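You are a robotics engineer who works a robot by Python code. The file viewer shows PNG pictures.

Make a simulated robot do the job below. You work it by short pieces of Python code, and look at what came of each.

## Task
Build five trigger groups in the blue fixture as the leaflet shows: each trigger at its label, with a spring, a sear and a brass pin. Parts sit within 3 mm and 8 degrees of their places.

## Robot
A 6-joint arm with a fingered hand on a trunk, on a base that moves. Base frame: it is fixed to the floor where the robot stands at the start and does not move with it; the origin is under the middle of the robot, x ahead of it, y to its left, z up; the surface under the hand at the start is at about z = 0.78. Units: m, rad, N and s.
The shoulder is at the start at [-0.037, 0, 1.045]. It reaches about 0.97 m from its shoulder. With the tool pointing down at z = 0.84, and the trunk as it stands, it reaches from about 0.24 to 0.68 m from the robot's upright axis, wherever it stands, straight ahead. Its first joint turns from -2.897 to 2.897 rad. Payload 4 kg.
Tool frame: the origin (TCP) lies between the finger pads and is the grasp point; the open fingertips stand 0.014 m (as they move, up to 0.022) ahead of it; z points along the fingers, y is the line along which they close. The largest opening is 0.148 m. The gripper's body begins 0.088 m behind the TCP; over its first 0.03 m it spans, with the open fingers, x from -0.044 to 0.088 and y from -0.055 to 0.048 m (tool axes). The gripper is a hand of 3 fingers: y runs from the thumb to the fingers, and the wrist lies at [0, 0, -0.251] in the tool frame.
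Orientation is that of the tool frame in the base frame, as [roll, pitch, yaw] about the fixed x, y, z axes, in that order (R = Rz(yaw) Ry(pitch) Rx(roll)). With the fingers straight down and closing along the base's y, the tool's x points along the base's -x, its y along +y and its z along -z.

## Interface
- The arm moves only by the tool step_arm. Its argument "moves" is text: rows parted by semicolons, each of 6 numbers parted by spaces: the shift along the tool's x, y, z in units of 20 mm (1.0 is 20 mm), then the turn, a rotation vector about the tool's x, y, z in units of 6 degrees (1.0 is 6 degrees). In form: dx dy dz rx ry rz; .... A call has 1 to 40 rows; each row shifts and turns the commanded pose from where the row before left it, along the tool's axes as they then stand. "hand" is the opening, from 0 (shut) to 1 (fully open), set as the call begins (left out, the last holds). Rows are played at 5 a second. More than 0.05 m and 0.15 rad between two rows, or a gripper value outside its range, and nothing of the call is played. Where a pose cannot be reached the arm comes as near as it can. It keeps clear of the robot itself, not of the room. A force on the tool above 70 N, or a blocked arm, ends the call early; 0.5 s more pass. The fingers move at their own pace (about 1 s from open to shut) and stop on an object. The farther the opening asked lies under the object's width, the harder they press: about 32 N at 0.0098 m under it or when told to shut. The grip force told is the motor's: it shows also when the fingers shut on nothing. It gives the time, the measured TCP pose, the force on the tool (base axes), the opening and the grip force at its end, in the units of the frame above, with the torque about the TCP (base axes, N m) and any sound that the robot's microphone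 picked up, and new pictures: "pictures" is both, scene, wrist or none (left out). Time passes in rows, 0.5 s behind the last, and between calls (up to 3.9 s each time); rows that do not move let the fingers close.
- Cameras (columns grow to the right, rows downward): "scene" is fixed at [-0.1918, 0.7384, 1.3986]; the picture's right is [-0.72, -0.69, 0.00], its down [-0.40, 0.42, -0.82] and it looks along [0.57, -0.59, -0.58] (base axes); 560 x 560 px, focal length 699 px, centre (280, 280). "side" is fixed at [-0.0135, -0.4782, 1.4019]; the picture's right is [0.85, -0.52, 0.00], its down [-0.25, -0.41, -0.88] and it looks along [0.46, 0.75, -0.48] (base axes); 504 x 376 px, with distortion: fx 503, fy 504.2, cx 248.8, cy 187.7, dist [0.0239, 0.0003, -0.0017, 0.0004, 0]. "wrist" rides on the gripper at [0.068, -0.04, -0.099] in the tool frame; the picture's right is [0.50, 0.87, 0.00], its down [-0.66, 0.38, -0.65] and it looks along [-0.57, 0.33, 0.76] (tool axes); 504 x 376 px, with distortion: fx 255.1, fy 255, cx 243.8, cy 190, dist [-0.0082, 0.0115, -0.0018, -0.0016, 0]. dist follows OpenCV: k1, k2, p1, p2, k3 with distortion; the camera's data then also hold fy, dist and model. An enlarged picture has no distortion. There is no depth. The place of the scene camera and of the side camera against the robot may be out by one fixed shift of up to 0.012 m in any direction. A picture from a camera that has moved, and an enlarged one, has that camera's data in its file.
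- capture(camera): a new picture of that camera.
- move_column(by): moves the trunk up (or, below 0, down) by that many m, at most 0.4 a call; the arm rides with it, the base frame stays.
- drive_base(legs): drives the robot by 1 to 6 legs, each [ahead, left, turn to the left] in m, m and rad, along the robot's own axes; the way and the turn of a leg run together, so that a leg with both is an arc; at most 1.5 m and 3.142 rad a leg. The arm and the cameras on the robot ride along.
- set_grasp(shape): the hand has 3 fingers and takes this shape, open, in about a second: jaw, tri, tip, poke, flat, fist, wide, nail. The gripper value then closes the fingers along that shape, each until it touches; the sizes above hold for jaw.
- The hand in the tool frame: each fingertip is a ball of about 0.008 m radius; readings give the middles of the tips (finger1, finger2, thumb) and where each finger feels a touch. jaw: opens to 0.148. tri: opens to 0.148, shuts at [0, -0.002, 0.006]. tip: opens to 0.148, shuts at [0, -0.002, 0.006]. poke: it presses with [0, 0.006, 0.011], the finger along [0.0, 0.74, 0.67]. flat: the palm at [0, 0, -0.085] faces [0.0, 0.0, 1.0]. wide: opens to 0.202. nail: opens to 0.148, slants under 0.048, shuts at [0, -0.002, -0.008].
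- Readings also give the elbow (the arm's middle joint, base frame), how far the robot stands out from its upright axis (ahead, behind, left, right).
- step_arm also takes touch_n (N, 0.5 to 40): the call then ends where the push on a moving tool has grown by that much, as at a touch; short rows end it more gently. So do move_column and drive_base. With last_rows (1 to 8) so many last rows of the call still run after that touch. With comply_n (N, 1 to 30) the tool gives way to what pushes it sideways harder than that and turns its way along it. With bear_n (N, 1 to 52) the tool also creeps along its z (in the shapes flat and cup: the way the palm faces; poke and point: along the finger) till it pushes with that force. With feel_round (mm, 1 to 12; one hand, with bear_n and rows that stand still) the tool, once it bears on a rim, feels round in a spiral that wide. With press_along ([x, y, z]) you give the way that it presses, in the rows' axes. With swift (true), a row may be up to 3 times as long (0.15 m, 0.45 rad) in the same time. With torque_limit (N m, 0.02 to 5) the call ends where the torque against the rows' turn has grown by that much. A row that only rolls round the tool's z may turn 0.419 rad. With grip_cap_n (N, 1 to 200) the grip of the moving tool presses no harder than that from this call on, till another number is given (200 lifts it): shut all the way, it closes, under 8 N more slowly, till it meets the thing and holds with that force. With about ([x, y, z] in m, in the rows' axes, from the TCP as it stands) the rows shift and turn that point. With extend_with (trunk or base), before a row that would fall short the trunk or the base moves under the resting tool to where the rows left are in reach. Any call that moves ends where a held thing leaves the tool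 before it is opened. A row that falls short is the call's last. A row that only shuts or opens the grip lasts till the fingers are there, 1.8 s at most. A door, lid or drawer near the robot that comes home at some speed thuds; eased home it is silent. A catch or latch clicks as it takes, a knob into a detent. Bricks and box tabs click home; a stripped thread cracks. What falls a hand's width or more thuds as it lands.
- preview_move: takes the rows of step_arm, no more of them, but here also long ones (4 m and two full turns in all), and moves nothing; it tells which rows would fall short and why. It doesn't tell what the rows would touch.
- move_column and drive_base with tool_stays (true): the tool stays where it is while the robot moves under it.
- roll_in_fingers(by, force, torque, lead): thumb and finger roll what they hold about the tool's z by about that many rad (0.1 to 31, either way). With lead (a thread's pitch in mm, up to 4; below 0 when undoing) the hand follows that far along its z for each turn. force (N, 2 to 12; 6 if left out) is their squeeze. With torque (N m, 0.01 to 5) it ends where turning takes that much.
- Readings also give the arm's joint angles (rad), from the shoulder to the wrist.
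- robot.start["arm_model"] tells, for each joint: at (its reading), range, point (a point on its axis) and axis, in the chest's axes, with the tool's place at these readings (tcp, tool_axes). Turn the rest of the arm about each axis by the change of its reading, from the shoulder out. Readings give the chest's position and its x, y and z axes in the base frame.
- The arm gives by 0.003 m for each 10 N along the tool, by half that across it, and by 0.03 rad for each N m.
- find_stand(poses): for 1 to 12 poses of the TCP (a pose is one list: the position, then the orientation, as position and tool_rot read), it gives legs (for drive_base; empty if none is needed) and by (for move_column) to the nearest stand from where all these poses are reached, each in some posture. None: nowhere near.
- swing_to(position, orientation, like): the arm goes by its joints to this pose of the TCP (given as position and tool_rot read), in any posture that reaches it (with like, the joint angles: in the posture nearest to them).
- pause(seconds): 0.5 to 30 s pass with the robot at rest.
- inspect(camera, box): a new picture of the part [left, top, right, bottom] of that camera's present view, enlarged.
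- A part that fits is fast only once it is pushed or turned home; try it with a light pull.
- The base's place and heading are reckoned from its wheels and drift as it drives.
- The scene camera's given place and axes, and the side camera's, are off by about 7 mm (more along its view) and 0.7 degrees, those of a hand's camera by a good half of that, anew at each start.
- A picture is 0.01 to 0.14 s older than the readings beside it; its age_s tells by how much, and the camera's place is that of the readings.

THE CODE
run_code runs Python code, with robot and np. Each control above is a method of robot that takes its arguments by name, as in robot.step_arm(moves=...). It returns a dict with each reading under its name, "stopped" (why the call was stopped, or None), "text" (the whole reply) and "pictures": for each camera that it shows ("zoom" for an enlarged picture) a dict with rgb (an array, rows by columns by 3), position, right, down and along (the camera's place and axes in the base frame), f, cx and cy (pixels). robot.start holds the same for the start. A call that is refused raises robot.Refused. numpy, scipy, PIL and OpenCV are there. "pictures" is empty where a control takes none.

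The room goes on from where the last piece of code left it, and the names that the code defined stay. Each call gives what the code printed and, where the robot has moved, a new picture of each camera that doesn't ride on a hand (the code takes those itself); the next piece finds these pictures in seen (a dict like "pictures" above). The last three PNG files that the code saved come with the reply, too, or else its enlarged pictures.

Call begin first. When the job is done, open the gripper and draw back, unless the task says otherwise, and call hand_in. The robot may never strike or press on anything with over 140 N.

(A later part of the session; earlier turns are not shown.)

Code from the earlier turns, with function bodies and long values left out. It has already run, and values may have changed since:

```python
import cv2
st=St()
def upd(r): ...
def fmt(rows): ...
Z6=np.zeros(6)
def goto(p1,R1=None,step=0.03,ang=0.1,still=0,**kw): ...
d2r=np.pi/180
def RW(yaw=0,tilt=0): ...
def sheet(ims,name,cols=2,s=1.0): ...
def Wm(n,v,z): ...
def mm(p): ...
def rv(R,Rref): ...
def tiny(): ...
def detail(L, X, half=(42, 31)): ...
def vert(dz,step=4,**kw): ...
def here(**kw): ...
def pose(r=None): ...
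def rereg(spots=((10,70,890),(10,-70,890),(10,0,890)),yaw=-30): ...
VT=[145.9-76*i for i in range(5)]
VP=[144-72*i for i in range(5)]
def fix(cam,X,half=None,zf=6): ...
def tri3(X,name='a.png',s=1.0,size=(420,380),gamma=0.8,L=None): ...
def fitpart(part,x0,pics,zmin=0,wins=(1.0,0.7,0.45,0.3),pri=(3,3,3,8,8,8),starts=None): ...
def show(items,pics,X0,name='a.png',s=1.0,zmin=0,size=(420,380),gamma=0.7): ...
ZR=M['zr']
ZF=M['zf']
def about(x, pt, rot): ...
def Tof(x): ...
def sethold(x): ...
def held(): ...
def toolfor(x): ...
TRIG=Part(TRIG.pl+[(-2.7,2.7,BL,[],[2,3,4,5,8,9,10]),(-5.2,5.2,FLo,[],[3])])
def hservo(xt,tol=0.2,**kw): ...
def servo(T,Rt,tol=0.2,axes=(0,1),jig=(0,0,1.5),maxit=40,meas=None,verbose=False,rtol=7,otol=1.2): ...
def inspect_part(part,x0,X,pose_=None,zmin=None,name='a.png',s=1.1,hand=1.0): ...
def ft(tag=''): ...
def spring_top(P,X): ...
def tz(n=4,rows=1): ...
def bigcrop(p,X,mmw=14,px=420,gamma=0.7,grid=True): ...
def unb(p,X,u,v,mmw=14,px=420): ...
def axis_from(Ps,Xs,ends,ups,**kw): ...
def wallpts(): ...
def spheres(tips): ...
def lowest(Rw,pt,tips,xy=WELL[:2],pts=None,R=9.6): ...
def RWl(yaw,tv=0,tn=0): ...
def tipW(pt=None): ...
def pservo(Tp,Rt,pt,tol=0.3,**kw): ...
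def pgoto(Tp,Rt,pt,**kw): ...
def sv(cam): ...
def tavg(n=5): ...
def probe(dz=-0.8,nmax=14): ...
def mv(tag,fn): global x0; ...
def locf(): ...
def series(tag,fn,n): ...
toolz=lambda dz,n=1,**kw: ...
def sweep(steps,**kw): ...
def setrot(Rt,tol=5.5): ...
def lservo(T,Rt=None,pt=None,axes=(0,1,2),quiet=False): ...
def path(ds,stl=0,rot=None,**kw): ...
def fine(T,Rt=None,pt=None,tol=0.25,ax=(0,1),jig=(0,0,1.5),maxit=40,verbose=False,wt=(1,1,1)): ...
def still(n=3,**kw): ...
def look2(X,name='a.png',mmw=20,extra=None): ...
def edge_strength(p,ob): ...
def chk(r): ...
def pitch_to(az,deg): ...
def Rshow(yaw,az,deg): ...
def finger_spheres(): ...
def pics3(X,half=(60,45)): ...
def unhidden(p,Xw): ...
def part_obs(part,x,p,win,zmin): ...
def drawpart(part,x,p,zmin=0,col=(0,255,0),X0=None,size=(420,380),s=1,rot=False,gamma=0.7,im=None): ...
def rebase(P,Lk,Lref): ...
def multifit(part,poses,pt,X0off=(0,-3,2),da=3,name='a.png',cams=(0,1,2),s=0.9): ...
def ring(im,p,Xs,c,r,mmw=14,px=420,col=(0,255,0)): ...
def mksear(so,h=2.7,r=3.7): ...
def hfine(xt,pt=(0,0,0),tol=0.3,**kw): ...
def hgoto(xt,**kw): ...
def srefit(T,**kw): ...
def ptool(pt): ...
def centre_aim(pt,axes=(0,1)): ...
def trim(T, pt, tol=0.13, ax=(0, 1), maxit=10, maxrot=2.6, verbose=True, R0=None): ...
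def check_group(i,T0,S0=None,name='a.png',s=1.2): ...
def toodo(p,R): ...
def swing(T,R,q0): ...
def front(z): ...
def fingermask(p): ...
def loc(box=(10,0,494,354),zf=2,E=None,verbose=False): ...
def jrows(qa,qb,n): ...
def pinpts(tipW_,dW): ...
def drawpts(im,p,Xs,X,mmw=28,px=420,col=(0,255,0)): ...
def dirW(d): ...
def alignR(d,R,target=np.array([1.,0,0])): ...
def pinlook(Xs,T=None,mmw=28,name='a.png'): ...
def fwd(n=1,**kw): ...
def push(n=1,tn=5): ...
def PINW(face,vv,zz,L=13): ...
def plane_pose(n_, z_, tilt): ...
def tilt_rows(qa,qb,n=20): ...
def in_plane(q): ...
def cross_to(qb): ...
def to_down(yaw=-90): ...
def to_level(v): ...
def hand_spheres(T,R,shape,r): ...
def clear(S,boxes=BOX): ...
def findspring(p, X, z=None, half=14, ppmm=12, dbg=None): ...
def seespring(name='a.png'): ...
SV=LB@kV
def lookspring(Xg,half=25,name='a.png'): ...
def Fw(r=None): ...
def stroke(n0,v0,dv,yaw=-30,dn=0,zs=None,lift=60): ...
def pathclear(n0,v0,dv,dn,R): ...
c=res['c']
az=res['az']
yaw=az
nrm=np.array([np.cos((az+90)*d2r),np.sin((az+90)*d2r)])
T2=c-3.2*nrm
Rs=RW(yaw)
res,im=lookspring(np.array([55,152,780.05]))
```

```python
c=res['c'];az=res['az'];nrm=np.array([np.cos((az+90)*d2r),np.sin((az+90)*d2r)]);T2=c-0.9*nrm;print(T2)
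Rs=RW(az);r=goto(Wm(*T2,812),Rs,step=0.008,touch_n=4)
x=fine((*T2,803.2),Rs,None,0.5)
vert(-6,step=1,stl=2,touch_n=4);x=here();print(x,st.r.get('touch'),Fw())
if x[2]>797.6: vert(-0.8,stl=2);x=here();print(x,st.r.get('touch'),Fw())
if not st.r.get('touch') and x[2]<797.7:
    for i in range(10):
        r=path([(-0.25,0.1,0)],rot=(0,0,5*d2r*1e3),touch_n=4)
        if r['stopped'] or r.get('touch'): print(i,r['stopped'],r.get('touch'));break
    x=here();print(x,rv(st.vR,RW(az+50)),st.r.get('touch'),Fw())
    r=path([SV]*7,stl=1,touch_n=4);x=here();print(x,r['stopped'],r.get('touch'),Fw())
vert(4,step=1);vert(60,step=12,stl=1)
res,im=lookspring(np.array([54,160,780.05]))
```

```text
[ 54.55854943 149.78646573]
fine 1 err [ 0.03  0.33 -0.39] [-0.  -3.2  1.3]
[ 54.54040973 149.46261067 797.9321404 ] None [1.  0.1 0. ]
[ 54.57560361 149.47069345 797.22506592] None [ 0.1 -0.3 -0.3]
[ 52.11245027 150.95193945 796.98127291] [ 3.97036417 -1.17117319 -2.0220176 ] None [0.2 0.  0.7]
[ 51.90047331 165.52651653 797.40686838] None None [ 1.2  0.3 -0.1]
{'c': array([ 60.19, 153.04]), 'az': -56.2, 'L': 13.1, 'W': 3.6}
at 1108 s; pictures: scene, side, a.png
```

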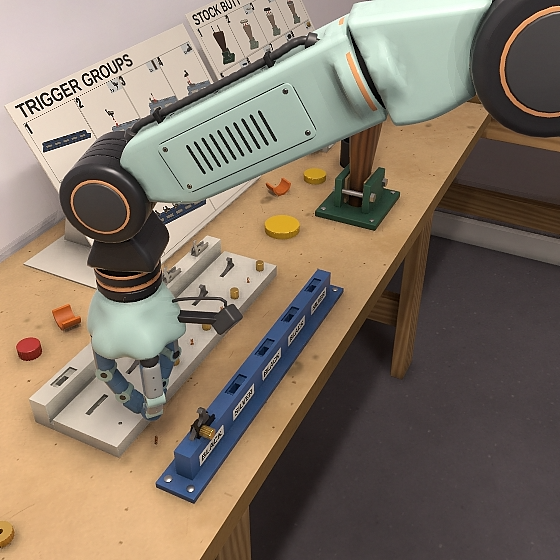

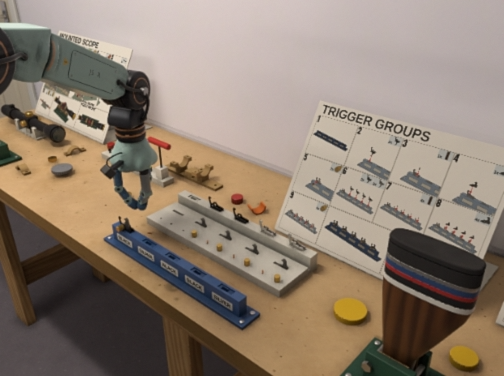

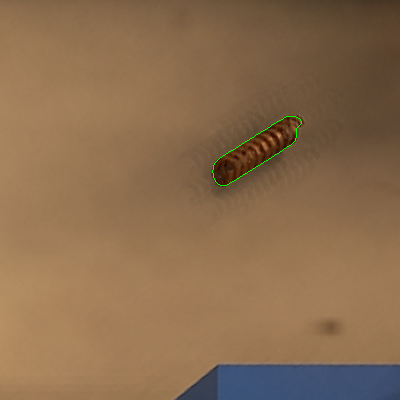

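```python
for yaw in (-86,-95,-105,-113,-120):
    out=[]
    for v_ in (152,160,170,185,200,215):
        ok=[n_ for n_ in np.arange(40,70,0.5) if (lambda c_:c_['tray']>=2.6 and min(v for k,v in c_.items() if k!='tray')>=0.0)(clear(hand_spheres((n_,v_,797.0),RW(yaw),'tip',8.3)))]
        out.append((float(min(ok)),float(max(ok))) if ok else None)
    print(yaw,out)
tiny()
```

```text
-86 [(58.5, 60.5), (58.5, 60.5), (55.5, 60.5), (52.5, 60.5), (44.0, 60.5), (40.0, 63.5)]
-95 [(58.5, 60.5), (56.0, 60.5), (55.5, 60.5), (52.5, 62.5), (44.0, 63.0), (40.0, 65.0)]
-105 [(56.0, 58.0), (54.5, 58.0), (51.5, 58.0), (48.5, 59.5), (43.5, 66.0), (40.0, 67.5)]
-113 [(52.5, 56.5), (52.0, 56.5), (50.0, 56.5), (43.0, 57.0), (43.0, 68.0), (40.0, 69.5)]
-120 [(50.5, 55.0), (48.0, 55.0), (48.0, 55.0), (42.5, 55.0), (42.5, 69.5), (40.0, 69.5)]
at 1108 s; pictures: t.png
```

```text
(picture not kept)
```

```python
def cage(res,back=1.5,zs=797.6):
    c=res['c'];az=res['az'];az=az-180 if az>0 else az
    d=-np.array([np.cos(az*d2r),np.sin(az*d2r)]);T2=c-back*d;yaw=az-30;Rs=RW(yaw)
    print('cage at',T2.round(2),'yaw',yaw,{k:float(v) for k,v in clear(hand_spheres((*T2,zs),Rs,'tip',6.8)).items()})
    goto(Wm(*T2,858),Rs,step=0.015,ang=0.12);r=goto(Wm(*T2,812),Rs,step=0.008,touch_n=4);assert not r['stopped']
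    x=fine((*T2,zs+5),Rs,None,0.45,jig=(0,0,1.5))
    for i in range(7):
        if x[2]<zs+0.45: break
        r=vert(-min(2,max(1,round(x[2]-zs)-1)),step=1,stl=2,touch_n=4);x=here()
        if r['stopped'] or r.get('touch'): break
    print('down',x.round(2),st.r['stopped'],st.r.get('touch'),Fw());return yaw
def steer(yaw,legs):
    # legs: (length mm, turn deg); the hand moves along the caged spring's axis
    for L_,dy in legs:
        k=max(1,int(round(L_/1.5)))
        for i in range(k):
            yaw+=dy/k;a=(yaw+30+180)*d2r
            r=path([(L_/k*np.cos(a),L_/k*np.sin(a),0)],rot=(0,0,dy/k*d2r*1e3),touch_n=4)
            if r['stopped'] or r.get('touch'): print('contact',i,r['stopped'],r.get('touch'),Fw())
            if r['stopped']: return yaw
        print(here().round(2),round(yaw,1),Fw())
    return yaw
yaw=cage(res)
if not st.r.get('touch'): yaw=steer(yaw,[(3,0),(8,-18)])
vert(4,step=1);vert(60,step=12,stl=1)
res,im=lookspring(np.array([56,160,780.05]))
```

```text
cage at [ 61.02 151.79] yaw -86.2 {'block': 8.4, 'plate': 15.6, 'tray': 3.5, 'rail': 82.1, 'g0': 6.6, 'g0h': 8.7, 'g0p': 3.4}
fine 2 err [-0.49 -0.08  0.01] [-2.5  0.1  3.2]
down [ 61.55 151.79 797.38] None None [ 0.2 -0.6  0.8]
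[ 59.88 155.28 797.62] -86.2 [ 0.2 -0.4  0.6]
[ 56.88 161.89 797.78] -104.2 [0.2 1.  0.2]
{'c': array([ 54.95, 161.25]), 'az': -56.3, 'L': 13.0, 'W': 3.5}
at 1126 s; pictures: scene, side, a.png
```

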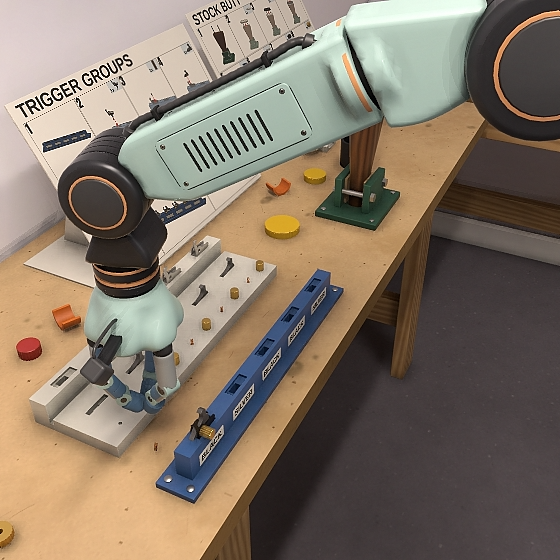

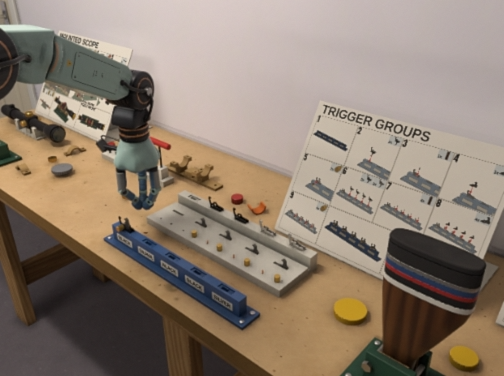

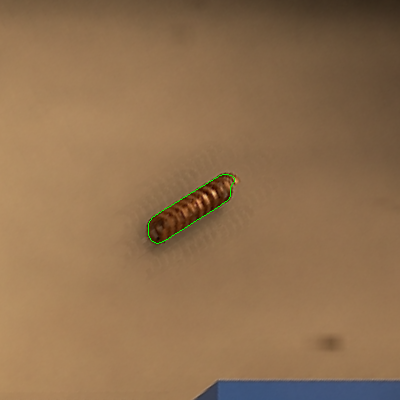

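```python
def cage(res,back=1.5,zs=797.6,dyaw=0,side=0):
    c=res['c'];az=res['az'];az=az-180 if az>0 else az
    d=-np.array([np.cos(az*d2r),np.sin(az*d2r)]);T2=c-back*d+side*np.array([d[1],-d[0]]);yaw=az-30+dyaw;Rs=RW(yaw)
    print('cage at',T2.round(2),'yaw',yaw,{k:float(v) for k,v in clear(hand_spheres((*T2,zs),Rs,'tip',6.8)).items()})
    goto(Wm(*T2,858),Rs,step=0.015,ang=0.12);r=goto(Wm(*T2,812),Rs,step=0.008,touch_n=4);assert not r['stopped']
    x=fine((*T2,zs+5),Rs,None,0.45,jig=(0,0,1.5))
    for i in range(7):
        if x[2]<zs+0.45: break
        r=vert(-min(2,max(1,round(x[2]-zs)-1)),step=1,stl=2,touch_n=4);x=here()
        if r['stopped'] or r.get('touch'): break
    print('down',x.round(2),st.r['stopped'],st.r.get('touch'),Fw());return yaw
def carry(k,dn=0):
    for i in range(k):
        r=path([SV/2+[dn/2,0,0]]*4,touch_n=4)
        if r['stopped'] or r.get('touch'): print('contact',i,r['stopped'],r.get('touch'),Fw())
        if r['stopped']: break
    print(here().round(2),Fw())
yaw=cage(res,dyaw=-7,side=0.6)
if not st.r.get('touch'): carry(6,0.05)
vert(4,step=1);vert(60,step=12,stl=1)
res,im=lookspring(np.array([56,175,780.05]))
```

```text
cage at [ 56.28 160.33] yaw -93.3 {'block': 4.5, 'plate': 11.8, 'tray': 8.0, 'rail': 87.0, 'g0': 1.8, 'g0h': 4.0, 'g0p': 0.6}
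fine 3 err [-0.27 -0.43  0.51] [-0.1 -1.2  0.1]
down [ 56.56 160.8  797.17] None None [-0.6 -0.6 -0.1]
[ 58.76 187.   797.8 ] [0.6 0.6 0.1]
{'c': array([ 54.75, 184.21]), 'az': -60.5, 'L': 12.6, 'W': 3.6}
at 1146 s; pictures: scene, side, a.png
```

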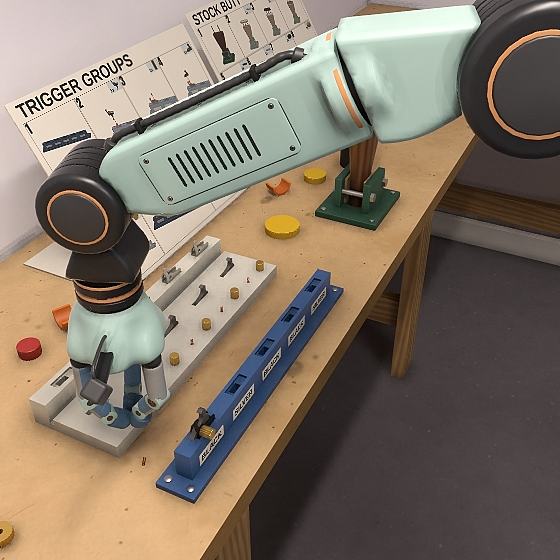

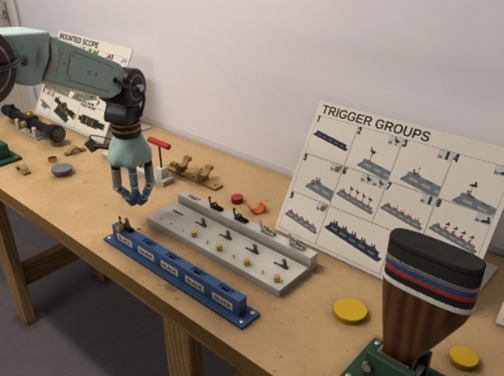

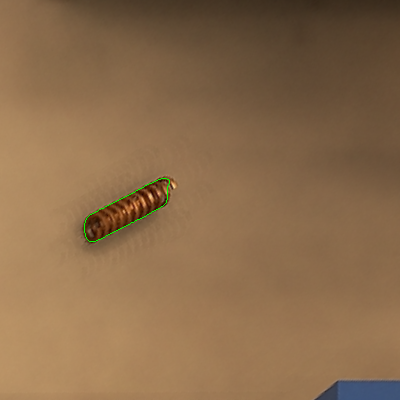

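```python
yaw=cage(res,dyaw=0,side=0.3)
if not st.r.get('touch'): carry(7,-0.45)
vert(4,step=1);vert(70,step=12,stl=1)
res,im=lookspring(np.array([52,208,780.05]))
```

```text
cage at [ 55.75 183.05] yaw -90.5 {'block': 4.0, 'plate': 11.3, 'tray': 9.4, 'rail': 89.6, 'g0': 5.6, 'g0h': 9.9, 'g0p': 17.2}
fine 1 err [ 0.08 -0.22  0.1 ] [-2.7 -1.1 -4.8]
down [ 55.79 183.26 797.56] None None [-0.3 -0.   0.8]
[ 50.53 213.29 797.79] [ 0.7 -1.2 -0.3]
{'c': array([ 46.53, 210.61]), 'az': -58.2, 'L': 12.5, 'W': 3.6}
at 1166 s; pictures: scene, side, a.png
```

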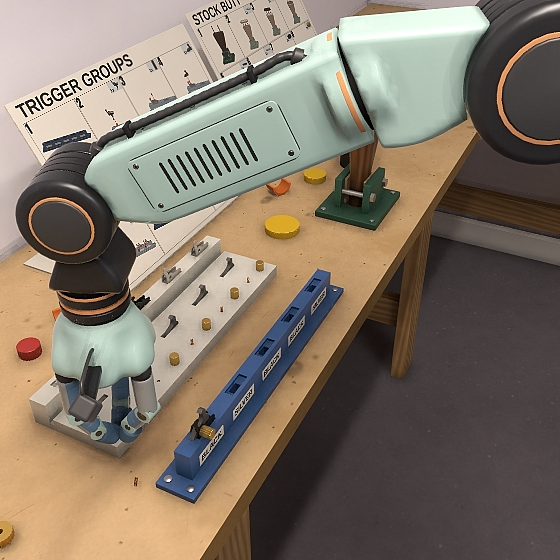

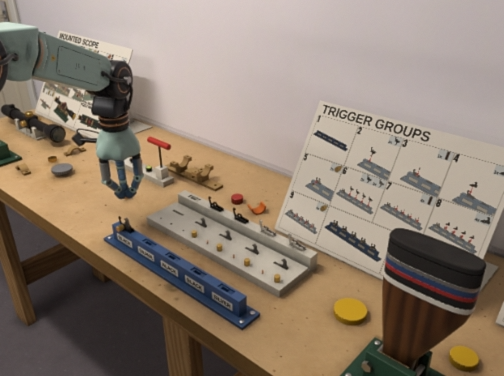

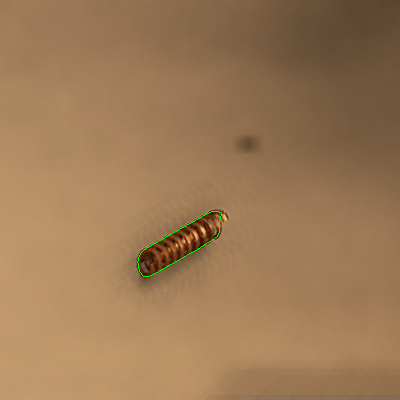

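```python
yaw=cage(res,dyaw=0,side=0.3)
if not st.r.get('touch'): carry(8,0.0)
vert(4,step=1);vert(80,step=12,stl=1)
res,im=lookspring(np.array([46,240,780.05]))
for yaw in (res['az'],): print({k:float(v) for k,v in clear(hand_spheres((*res['c'],779.4),RW(yaw),'nail',13)).items()})
```

```text
cage at [ 47.58 209.49] yaw -88.2 {'block': 12.4, 'plate': 5.0, 'tray': 16.9, 'rail': 96.3, 'g0': 25.2, 'g0h': 29.3, 'g0p': 40.6}
fine 1 err [-0.04  0.13 -0.02] [1.8 1.1 4.9]
down [ 47.57 209.42 797.13] None None [0.5 0.4 0.2]
[ 48.87 244.51 797.03] [ 0.4  0.2 -0.6]
{'c': array([ 46.86, 231.73]), 'az': -77.6, 'L': 12.2, 'W': 3.9}
{'block': 23.5, 'plate': 9.7, 'tray': 5.9, 'rail': 83.5, 'g0': 38.2, 'g0h': 42.2, 'g0p': 53.7}
at 1213 s; pictures: scene, side, a.png
```

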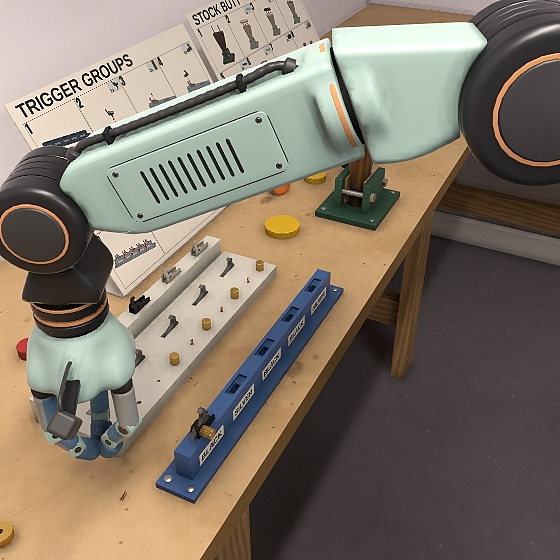

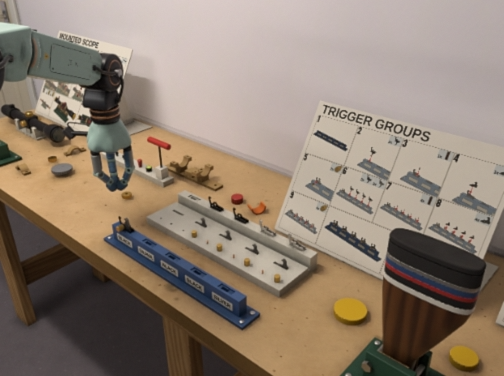

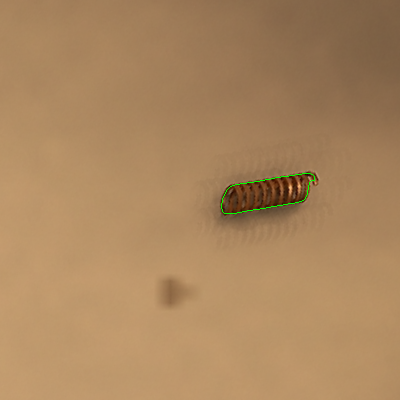

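```python
goto(Wm(46,232,900),RW(-78));upd(robot.set_grasp(shape='nail'));still(10,hand=0.09,grip_cap_n=5);ft()
c=res['c'];Rs=RW(res['az']);goto(Wm(*c,815),Rs,step=0.012,touch_n=4,still=2);x=here();print(x,st.L['info'])
p=detail(st.L,(*c,780.05),(50,40));rw,im=findspring(p,np.array([*c,780.05]),half=18,ppmm=10);print(rw)
sheet([im,cv2.resize(p['rgb'],(360,360))],'a.png',2)
```

```text
r [13.1 14.9 14.6] z [-8.2 -7.6 -7.9] w 0.0127 gf 0.0 F [0.6, 0.0, -0.7] touch None
[ 45.43361801 232.75327118 815.29702874] {'n': 116, 'med': 0.16730378315553293, 'inl': 0.9913793103448276, 'x': array([-0.36,  0.23,  0.72,  1.97, -0.12, -1.44]), 'sd': array([0.43, 0.29, 0.44, 1.32, 1.78, 1.58]), 'score': 13.469967715748439}
{'c': array([ 46.94, 231.36]), 'az': -78.5, 'L': 12.2, 'W': 3.8}
at 1226 s; pictures: scene, side, a.png
```

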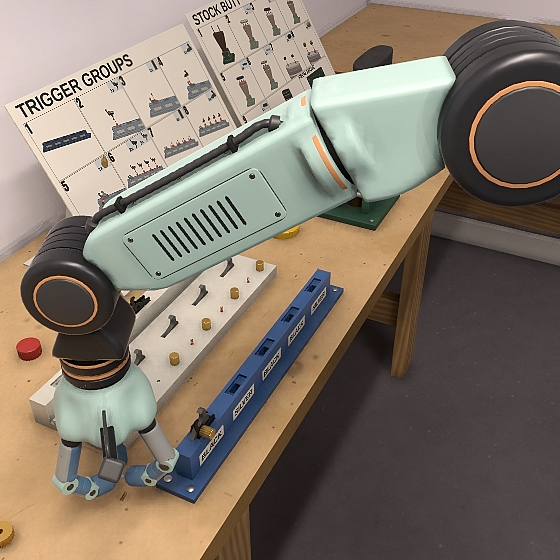

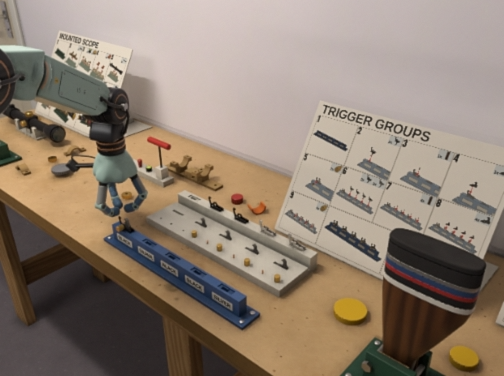

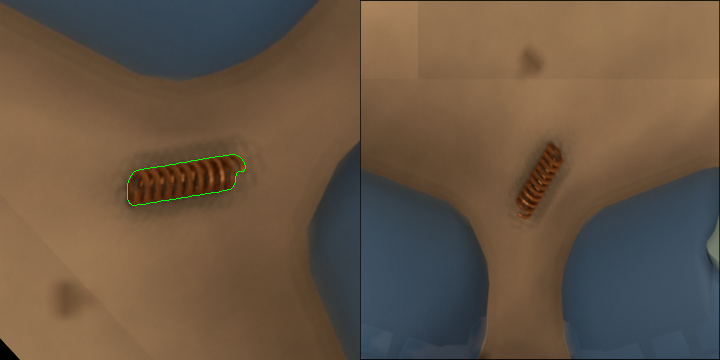

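```python
c=np.array([46.9,231.5]);Rs=RW(-78)
r=goto(Wm(*c,790),Rs,step=0.005,touch_n=4,still=1);print(r['stopped'],r.get('touch'))
x=lservo((*c,783.5),Rs);print(x,st.L['info'],st.r.get('touch'))
res,im=seespring();sheet([im],'a.png',1)
```

```text
None None
lservo err [-0.48  0.11 -0.05] [ 1.  -1.6  3.6]
[ 47.37871134 231.39478899 783.54714651] {'n': 64, 'med': 0.11751365955462126, 'inl': 0.984375, 'x': array([-0.51, -0.01, -0.53,  0.62,  0.15, -0.65]), 'sd': array([0.61, 0.33, 0.42, 1.82, 1.79, 1.79]), 'score': 6.9316020077559495} None
tcp [ 47.38 231.39 783.55] spring {'c': array([ 46.71, 231.32]), 'az': -78.3, 'L': 13.0, 'W': 4.5} [-0.7 -0.1]
at 1230 s; pictures: scene, side, a.png
```

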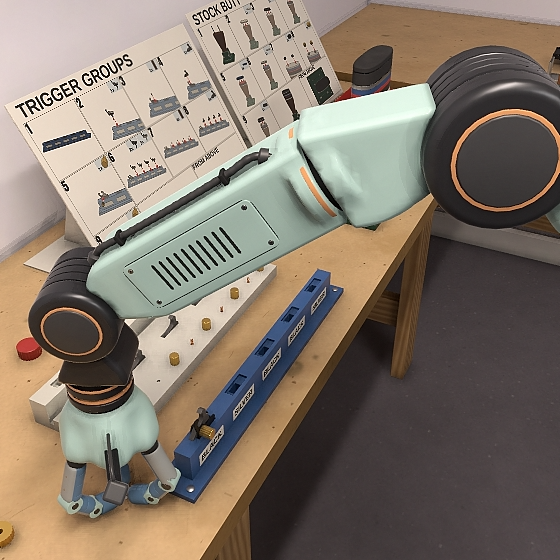

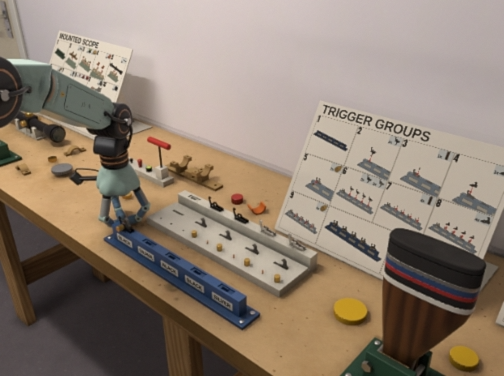

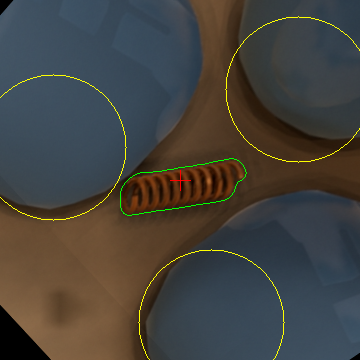

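```python
r=upd(robot.step_arm(moves=fmt([Z6]*8),bear_n=3));print(r['stopped'],Fw(),r.get('touch'),mm(pose()[0]).round(1))
if Fw()[2]<1.8:
    r=upd(robot.step_arm(moves=fmt([Z6]*5),bear_n=3));print(r['stopped'],Fw(),r.get('touch'),mm(pose()[0]).round(1))
r=upd(robot.step_arm(moves=fmt([Z6]*8),bear_n=3,hand=0.0,grip_cap_n=5));print(r['stopped'],Fw());ft()
r=path([(0,0,2)]*3+[(0,0,5)]*6,stl=2,comply_n=None);print(r['stopped']);ft();x=here();print(x)
Xq=np.array([46.9,231.5,780.05]);Xh=x+[0,0,0]
pa_=fix('scene',Xq);pw=detail(st.L,Xh);ps_=fix('side',Xh)
sheet([bigcrop(pa_,Xq,60,420,grid=False),bigcrop(ps_,Xh,60,420,grid=False),bigcrop(pw,Xh,30,420,grid=False)],'a.png',3)
```

```text
None [-0.1 -0.3  2.6] [[0.0135, 0.0086, -0.0001], [-0.0118, 0.0069, -0.0004], [-0.0001, -0.0152, 0.0003]] [ 45.9 230.7 778.1]
None [-0.9  0.6  2.6]
 r [9.5 9.2 7.6] z [-9.9 -9.  -8.9] w 0.0041 gf 4.9 F [-1.0, 0.3, 2.6] touch [[5.9, 1.4, -1.1], [-4.9, -0.4, -3.0], [-1.0, -2.8, -2.3]]
None
 r [8.9 9.5 7.6] z [-7.7 -7.7 -8.9] w 0.003 gf 3.0 F [0.2, 0.7, -0.5] touch [[5.2, -0.5, -1.0], [-4.9, -1.1, -2.2], [0.4, -3.0, -3.7]]
[ 47.57846884 231.04791317 814.5396611 ]
at 1236 s; pictures: scene, side, a.png
```

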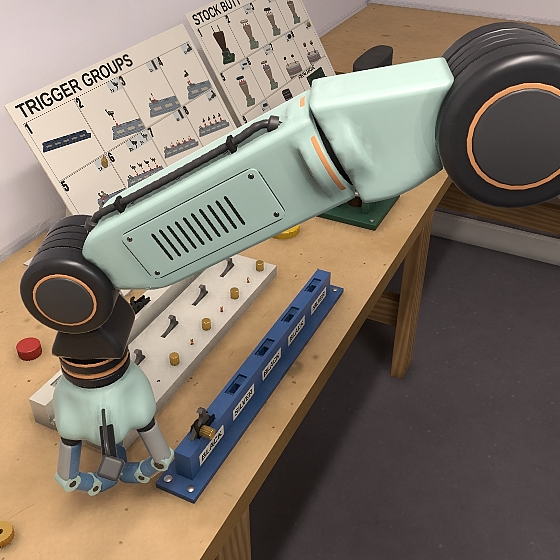

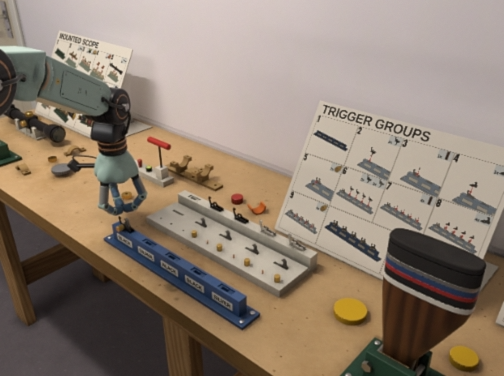

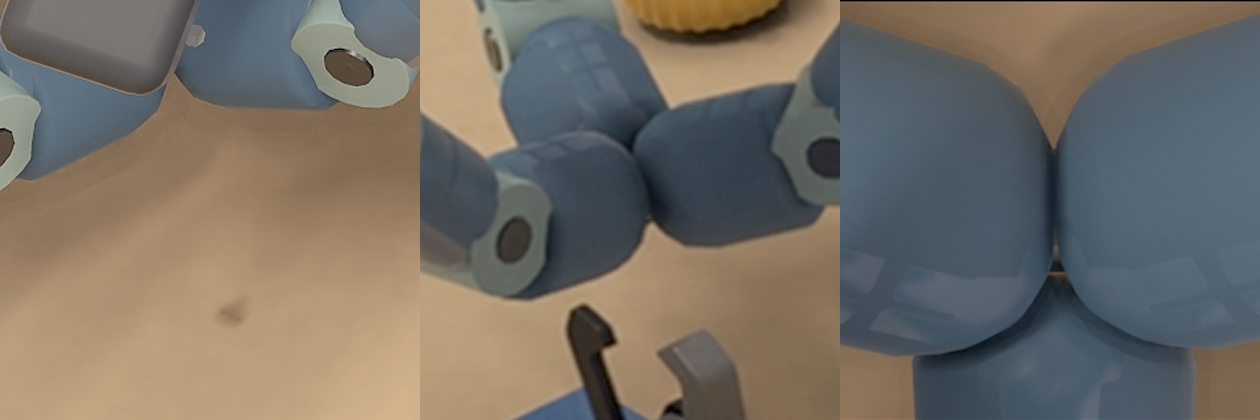

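```python
chk(goto(Wm(47,231,872),RW(-78),step=0.006));ft()
chk(goto(Wm(50,100,872),RW(-50),step=0.008,ang=0.05));ft()
chk(goto(Wm(45,-173,865),RW(0),step=0.008,ang=0.05));ft()
chk(goto(Wm(-7.2,-171.5,845),RW(0),step=0.006,still=2));print(here(),st.L['info']);tt=tavg(4)
tiny()
```

```text
r [8.9 9.5 7.6] z [-7.7 -7.7 -8.9] w 0.003 gf 3.7 F [0.2, -0.2, 1.3] touch [[4.3, -0.9, -1.2], [-4.5, -1.2, -2.0], [0.0, -3.0, -3.5]]
 r [8.9 9.5 7.6] z [-7.7 -7.7 -8.9] w 0.0029 gf 3.3 F [0.1, -1.0, 0.0] touch [[6.0, -1.3, -2.1], [-4.9, -0.6, -1.8], [-0.1, -3.4, -2.8]]
 r [8.9 9.5 9.3] z [-7.7 -7.7 -9.1] w 0.0029 gf 3.5 F [-0.3, -0.2, -0.6] touch [[5.0, -0.8, -1.2], [-5.1, -1.4, -2.1], [-0.9, -3.7, -4.7]]
[  -7.06409495 -170.12142332  844.86230032] {'n': 163, 'med': 0.1989058293395094, 'inl': 0.8711656441717791, 'x': array([ 0.54, -0.39, -1.91,  0.39,  1.35, -1.26]), 'sd': array([0.27, 0.35, 0.39, 1.28, 1.21, 1.17]), 'score': 15.586616956579116}
tips r [8.9 9.1 8.4] z [-7.7 -7.8 -9.5] w 0.0027 gf 3.8 F [ 0.4 -0.2  0. ] touch [[5.1, -1.4, -2.4], [-4.8, -1.4, -2.7], [-0.5, -3.2, -3.9]]
at 1253 s; pictures: scene, side, t.png
```

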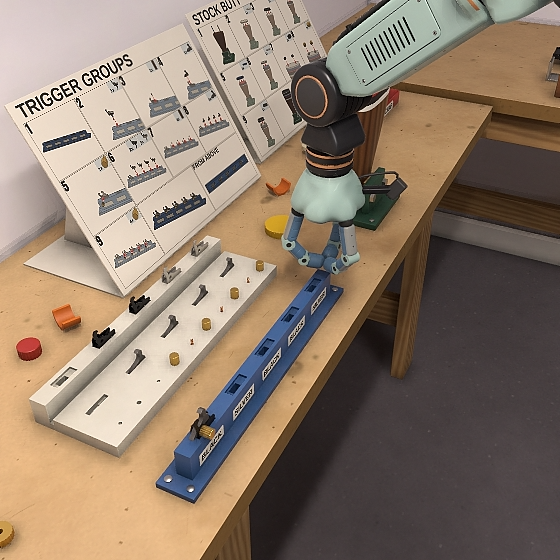

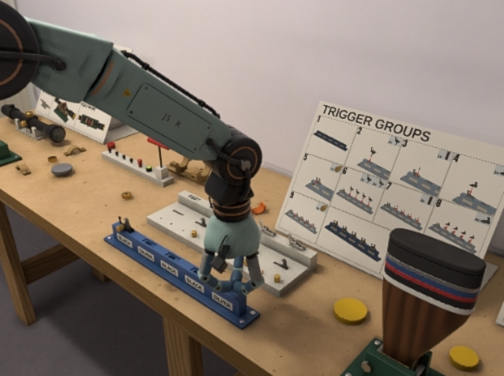

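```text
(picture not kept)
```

```python
Rs=RW(0)
chk(goto(Wm(-7.0,-170,830),Rs,step=0.004,still=1))
x=fine((-7.0,-170,827),Rs,None,0.3,wt=(1,0.3,1))
vert(-2,step=1,stl=1,touch_n=4);print(here())
for i in range(5):
    r=vert(-1,stl=4,touch_n=5);x=here();F=Fw();print(x.round(2),F,r['stopped'],r.get('touch'))
    if F[2]>1.0 or r['stopped'] or x[2]<823.7: break
tiny()
```

```text
fine 1 err [-0.23 -0.33  0.1 ] [-2.2  1.6 -1.3]
[  -6.73947951 -169.75722484  825.42121433]
[  -6.75 -169.82  824.47] [ 0.7 -0.1 -0.1] None [[0.0048, -0.0016, -0.0019], [-0.0045, -0.0008, -0.0028], [-0.0007, -0.0031, -0.0041]]
[  -6.8  -169.72  823.56] [ 0.5  0.3 -0.1] None [[0.0046, -0.0009, -0.0021], [-0.005, -0.0014, -0.0021], [0.0007, -0.0025, -0.0043]]
at 1261 s; pictures: scene, side, t.png
```

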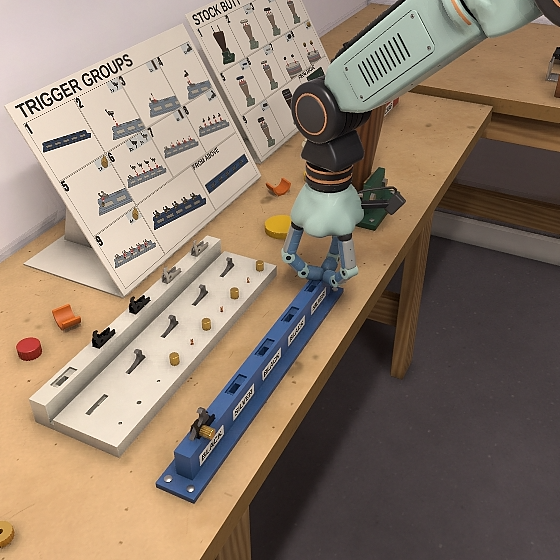

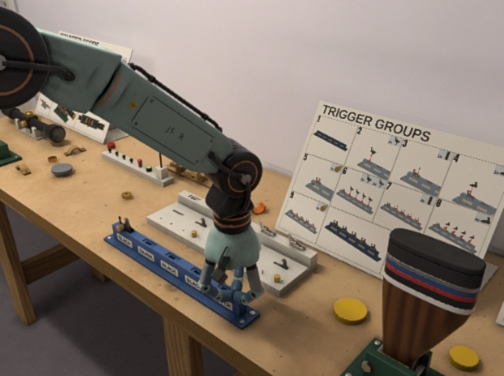

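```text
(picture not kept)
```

```python
r=vert(-0.8,stl=4,touch_n=5);print(here().round(2),Fw(),r.get('touch'))
still(4,hand=0.045);ft();still(4,hand=0.09);ft()
vert(4,step=1);vert(24,step=6,stl=2);x=here()
Xq=np.array([-7,-171.5,ZF+1.65]);tri3(Xq,'a.png',s=1.5)
print([findspring(p,Xq,half=12)[0] for p in st.pics])
```

```text
[  -6.86 -169.78  823.37] [0.6 0.6 2. ] [[0.0039, 0.0001, -0.0008], [-0.0066, 0.0001, -0.0014], [-0.0001, -0.0036, -0.0042]]
 r [10.3 10.7 10. ] z [-8.9 -9.  -9.4] w 0.0069 gf 0.0 F [-0.6, -0.8, 2.1] touch [[3.0, 6.2, -0.8], [-8.9, 5.0, -1.1], [0.3, -9.8, -2.1]]
 r [10.4 11.5 12.8] z [-10.2 -10.4  -9.9] w 0.0127 gf 0.1 F [0.0, 0.5, 0.9] touch [None, None, [0.0, -12.8, -1.7]]
[{'c': array([  -6.64, -171.56]), 'az': -13.4, 'L': 11.0, 'W': 4.4}, {'c': array([  -5.29, -170.61]), 'az': -5.6, 'L': 9.0, 'W': 1.4}, {'c': array([  -6.35, -171.23]), 'az': -3.0, 'L': 10.7, 'W': 3.1}]
at 1267 s; pictures: scene, side, a.png
```

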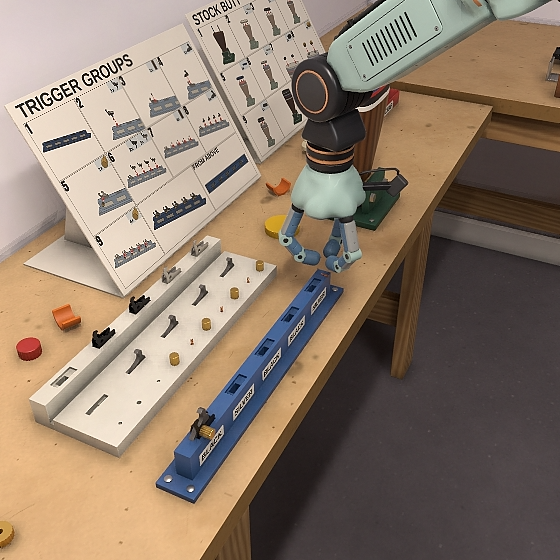

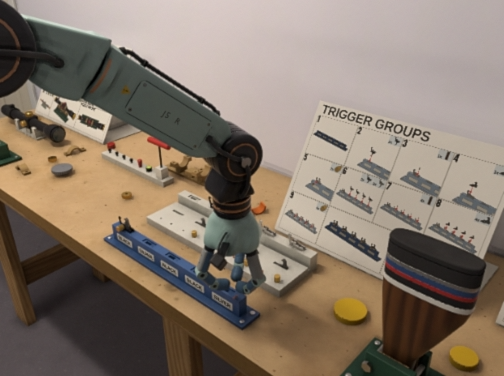

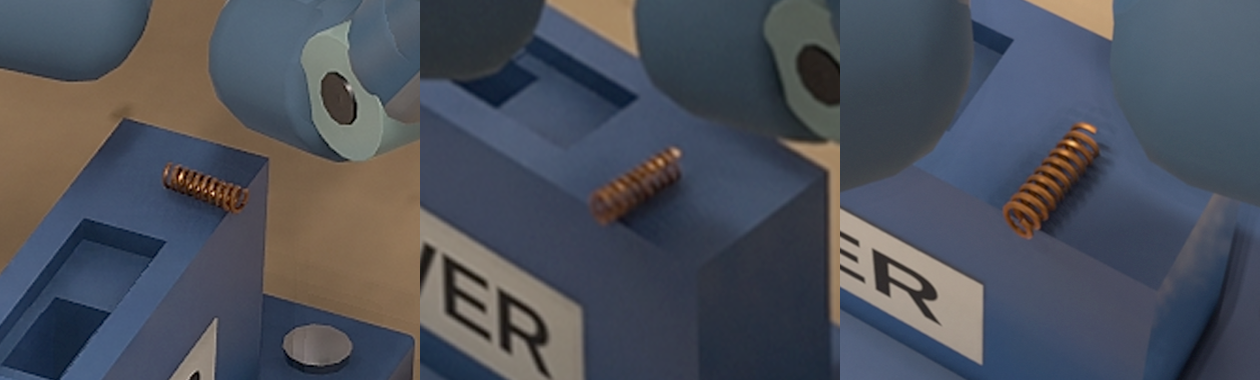

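```python
goto(Wm(20,-150,920),RW(-20),step=0.02);goto(Wm(30,0,950),RW(-90),step=0.03,ang=0.14)
tiny()
```

```text
at 1270 s; pictures: scene, side, t.png
```

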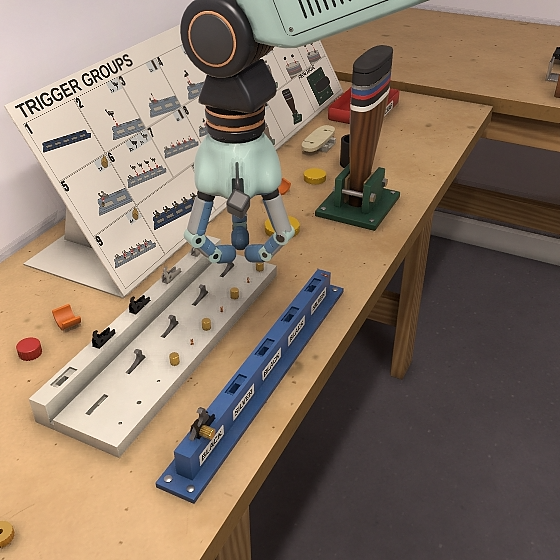

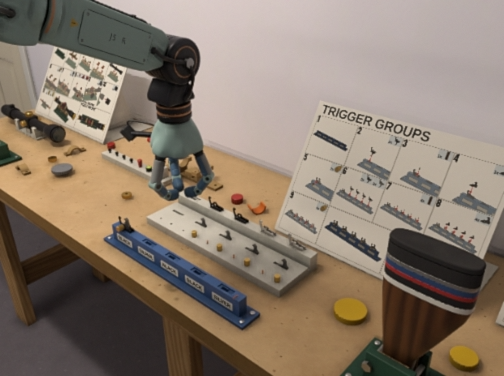

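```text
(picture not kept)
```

```python
goto(Wm(-50,0,950),RW(-90),step=0.03)
r=upd(robot.drive_base(legs=[[0.09,0,0]]));print(r['stopped'],r['robot x, y, heading'],mm(pose()[0]))
st.vR=None
upd(robot.set_grasp(shape='tip'));still(6,hand=0.5,grip_cap_n=8,comply_n=None) if False else upd(robot.step_arm(moves=fmt([Z6]*5),hand=0.5,grip_cap_n=8))
rereg(spots=((10,50,895),(10,-70,895),(10,0,895)))
tiny()
```

```text
None [-0.1379, 0.1528, 0.309] [ 41.95382978   3.35041631 948.7748564 ]
308 0.97 [ 1.13  0.98 -0.91] [ 2.2  0.9 -1.7]
289 0.97 [-0.26 -0.31  0.49] [0.9 1.3 1.4]
310 0.94 [ 0.33 -0.95 -0.83] [ 1.8 -2.2  0. ]
yaw 0.0004388750617286508 t [ 0.00021272  0.00095547 -0.00076394]
at 1281 s; pictures: scene, side, t.png
```

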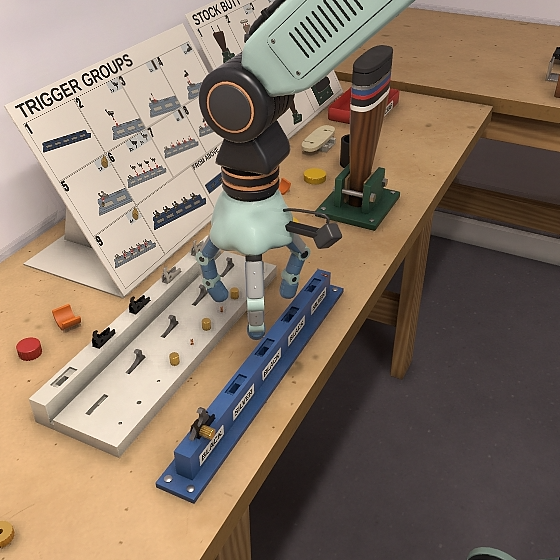

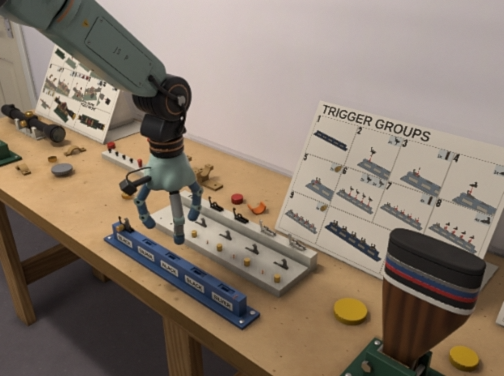

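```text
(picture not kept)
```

```python
def trig_approach(j):
    Rg=RW(-180);T=np.array([191.1,VT[j]+13.5,833.6])
    goto(Wm(120,T[1],900),RW(-150),ang=0.14,hand=0.19);goto(Wm(T[0],T[1],885),Rg,ang=0.14,still=2);x=here();print(x.round(2),st.L['info']['n'],st.r['joint angles'])
    X=np.array([191.1,VT[j]+3,ZR+10]);P=pics3(X);st.P=P
    b=fitpart(TRIG,[191.1,VT[j],ZR+0.1,0,0,0],P,ZR+0.3,starts=[np.array([0,dv,0,a,0,0]) for a in (0,-2) for dv in (0,-0.7,0.7)]);print('trigger',(b[0]-[191.1,VT[j],ZR,0,0,0]).round(2),round(b[1]),b[2])
    show([(TRIG,b[0])],P,X,'a.png',1.0,zmin=ZR);return b[0]
xr=trig_approach(3)
```

```text
[190.97 -67.97 885.52] 149 [0.108, 0.773, 0.0, 1.004, 0.016, 1.18, 1.475]
trigger [-0.    0.05  0.09 -0.24 -1.07 -0.57] 323 [190, 169, 306]
at 1286 s; pictures: scene, side, a.png
```

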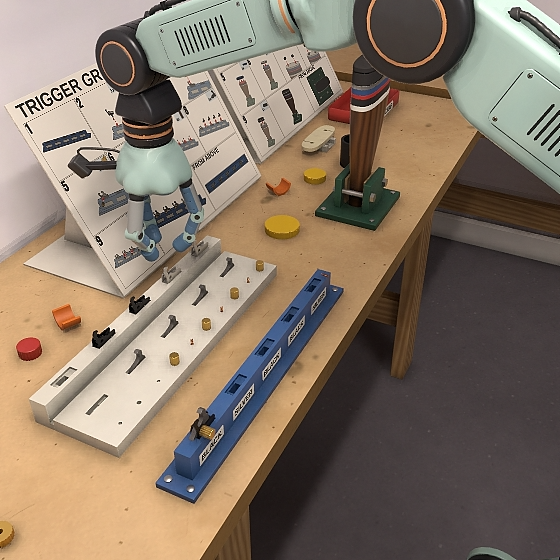

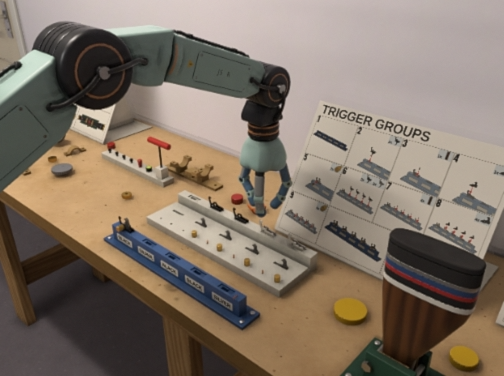

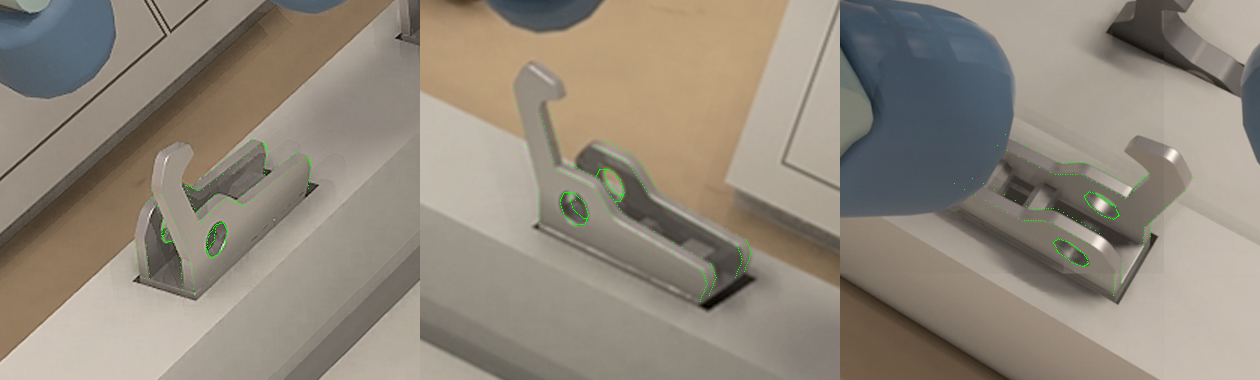

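```python
def trig_grab(xr,dv=13.5,zg=833.6):
    Rg=RW(-180);T=np.array([xr[0],xr[1]+dv,zg])
    goto(Wm(T[0],T[1],866),Rg,step=0.01);x=lservo((T[0],T[1],864),Rg,quiet=True)
    r=vert(-24,step=4,touch_n=4,stl=1);assert not r['stopped'] and not r.get('touch'),(r['stopped'],r.get('touch'))
    x=fine((T[0],T[1],zg+5),Rg,None,0.4,wt=(1,0.6,1))
    r=vert(round(zg-x[2]),step=2,touch_n=4,stl=1);x=here();print('at',(x-T).round(2),r['stopped'],r.get('touch'))
    assert not r['stopped']
    still(10,hand=0.0,grip_cap_n=4);ft();here();sethold(xr)
    r=chk(vert(6,step=1));ft();r=chk(vert(36,step=3,stl=2));ft()
def trig_fit(name='a.png'):
    x=here();xp=held();P=pics3(xp[:3]+[0,3,0]);st.P=P;pt=(0,8,11)
    sts=[about(xp,pt,(a,0,0))-xp+np.array([0,0,dz,0,0,0]) for a in (0,4,8,11,14,17,20) for dz in (0,-1)]
    b=fitpart(TRIG,xp,P,0,starts=sts,pri=(3,5,5,20,8,8));sethold(b[0]);print('pred',xp.round(2),'fit',b[0].round(2),round(b[1]),b[2])
    show([(TRIG,b[0])],P,xp[:3]+[0,3,0],name,0.8);return b[0]
trig_grab(xr);xh=trig_fit()
```

```text
fine 0 err [-0.22  0.39  0.23] [ 4.3  1.7 -0.9]
at [ 0.23 -0.41  0.2 ] None None
 r [10.2 13.4  8.8] z [5.5 6.2 5.2] w 0.0072 gf 4.0 F [0.3, -1.1, 1.0] touch [[3.7, 3.9, 5.4], [-6.3, 5.4, 6.8], [-4.4, -5.1, 3.8]]
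 r [11.2 13.4  8.8] z [5.8 6.2 5.2] w 0.0068 gf 3.8 F [0.0, -0.3, -0.2] touch [[3.3, 4.0, 6.1], [-6.2, 5.4, 5.9], [-2.3, -3.8, 5.3]]
 r [11.2 13.4  8.8] z [5.8 6.2 5.2] w 0.0068 gf 4.0 F [0.2, -0.5, -1.1] touch [[4.1, 4.6, 6.1], [-5.9, 5.0, 6.4], [-0.7, -3.4, 5.8]]
pred [191.12 -82.07 858.12  -0.22  -0.97  -0.46] fit [191.59 -80.11 857.42   8.68  -1.94   4.57] 207 [112, 111, 228]
at 1300 s; pictures: scene, side, a.png
```

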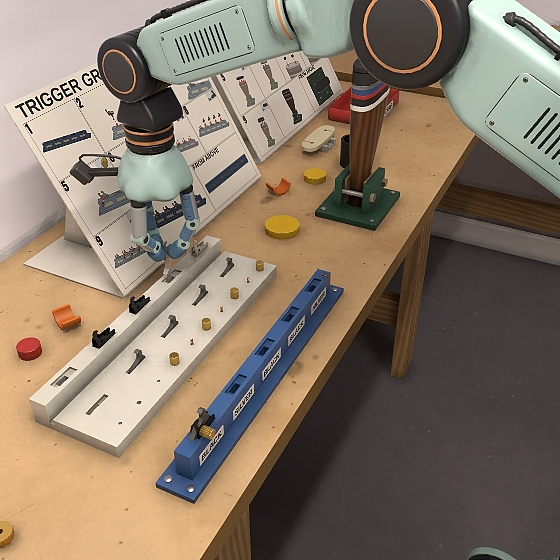

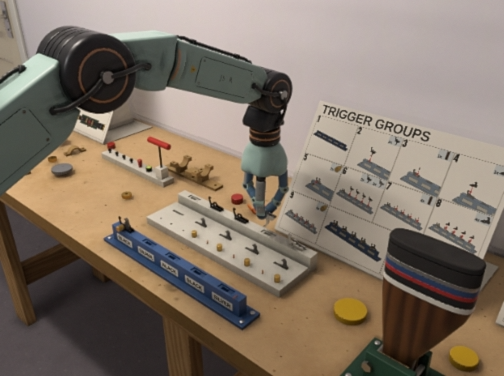

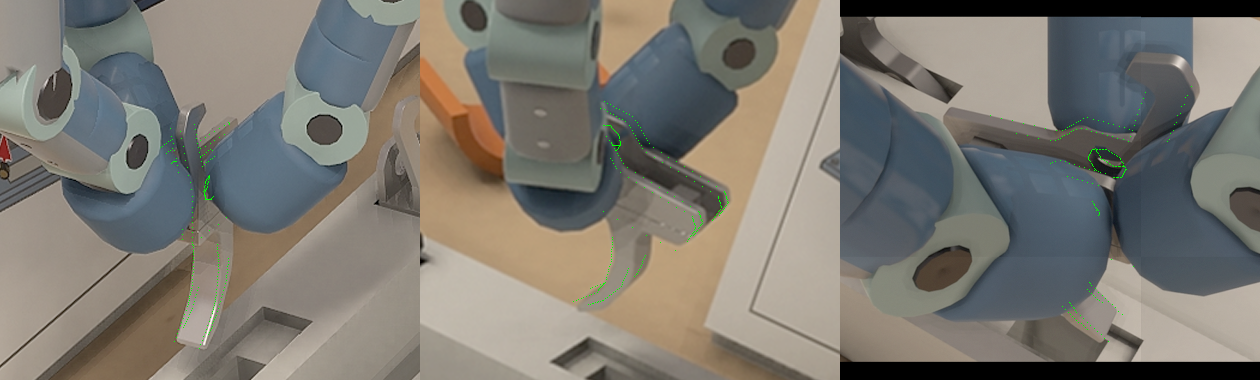

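```python
def trig_carry(i):
    x=mm(st.L['vp']);chk(goto(Wm(x[0],x[1],895),RW(-180),step=0.006))
    chk(goto(Wm(40,VP[i]+13,890),RW(-180),step=0.008,still=2));ft();here()
    for k in range(2):
        xp=held();P=pics3(xp[:3]+[0,3,-3]);st.P=P;pt=(0,8,11)
        sts=[about(xp,pt,r_)-xp for r_ in [(0,0,0),(2,0,0),(-2,0,0),(4,0,0),(6,0,0),(0,0,2.5),(0,0,-2.5),(0,2.5,0),(0,-2.5,0),(3,0,-3),(3,0,3)]]
        b=fitpart(TRIG,xp,P,0,starts=sts,pri=(3,3,3,10,8,8));sethold(b[0]);print('pred',xp.round(2),'fit',b[0].round(2),round(b[1]),b[2])
        if np.abs(b[0]-xp)[3:].max()<1: break
    show([(TRIG,b[0])],P,b[0][:3]+[0,3,-3],'a.png',0.9)
trig_carry(1)
```

```text
r [11.2 13.4  8.8] z [5.8 6.2 5.2] w 0.0073 gf 4.4 F [-0.7, -0.1, -0.8] touch [[4.6, 4.0, 5.6], [-6.8, 5.3, 6.4], [-0.6, -2.8, 5.3]]
pred [ 38.26  74.   873.95   8.62  -2.08   4.58] fit [ 38.02  73.63 873.24   8.02  -1.33   6.54] 288 [173, 161, 240]
pred [ 38.02  73.63 873.24   8.02  -1.33   6.54] fit [ 38.24  73.33 873.2    6.35  -3.79   6.05] 287 [171, 135, 248]
at 1307 s; pictures: scene, side, a.png
```

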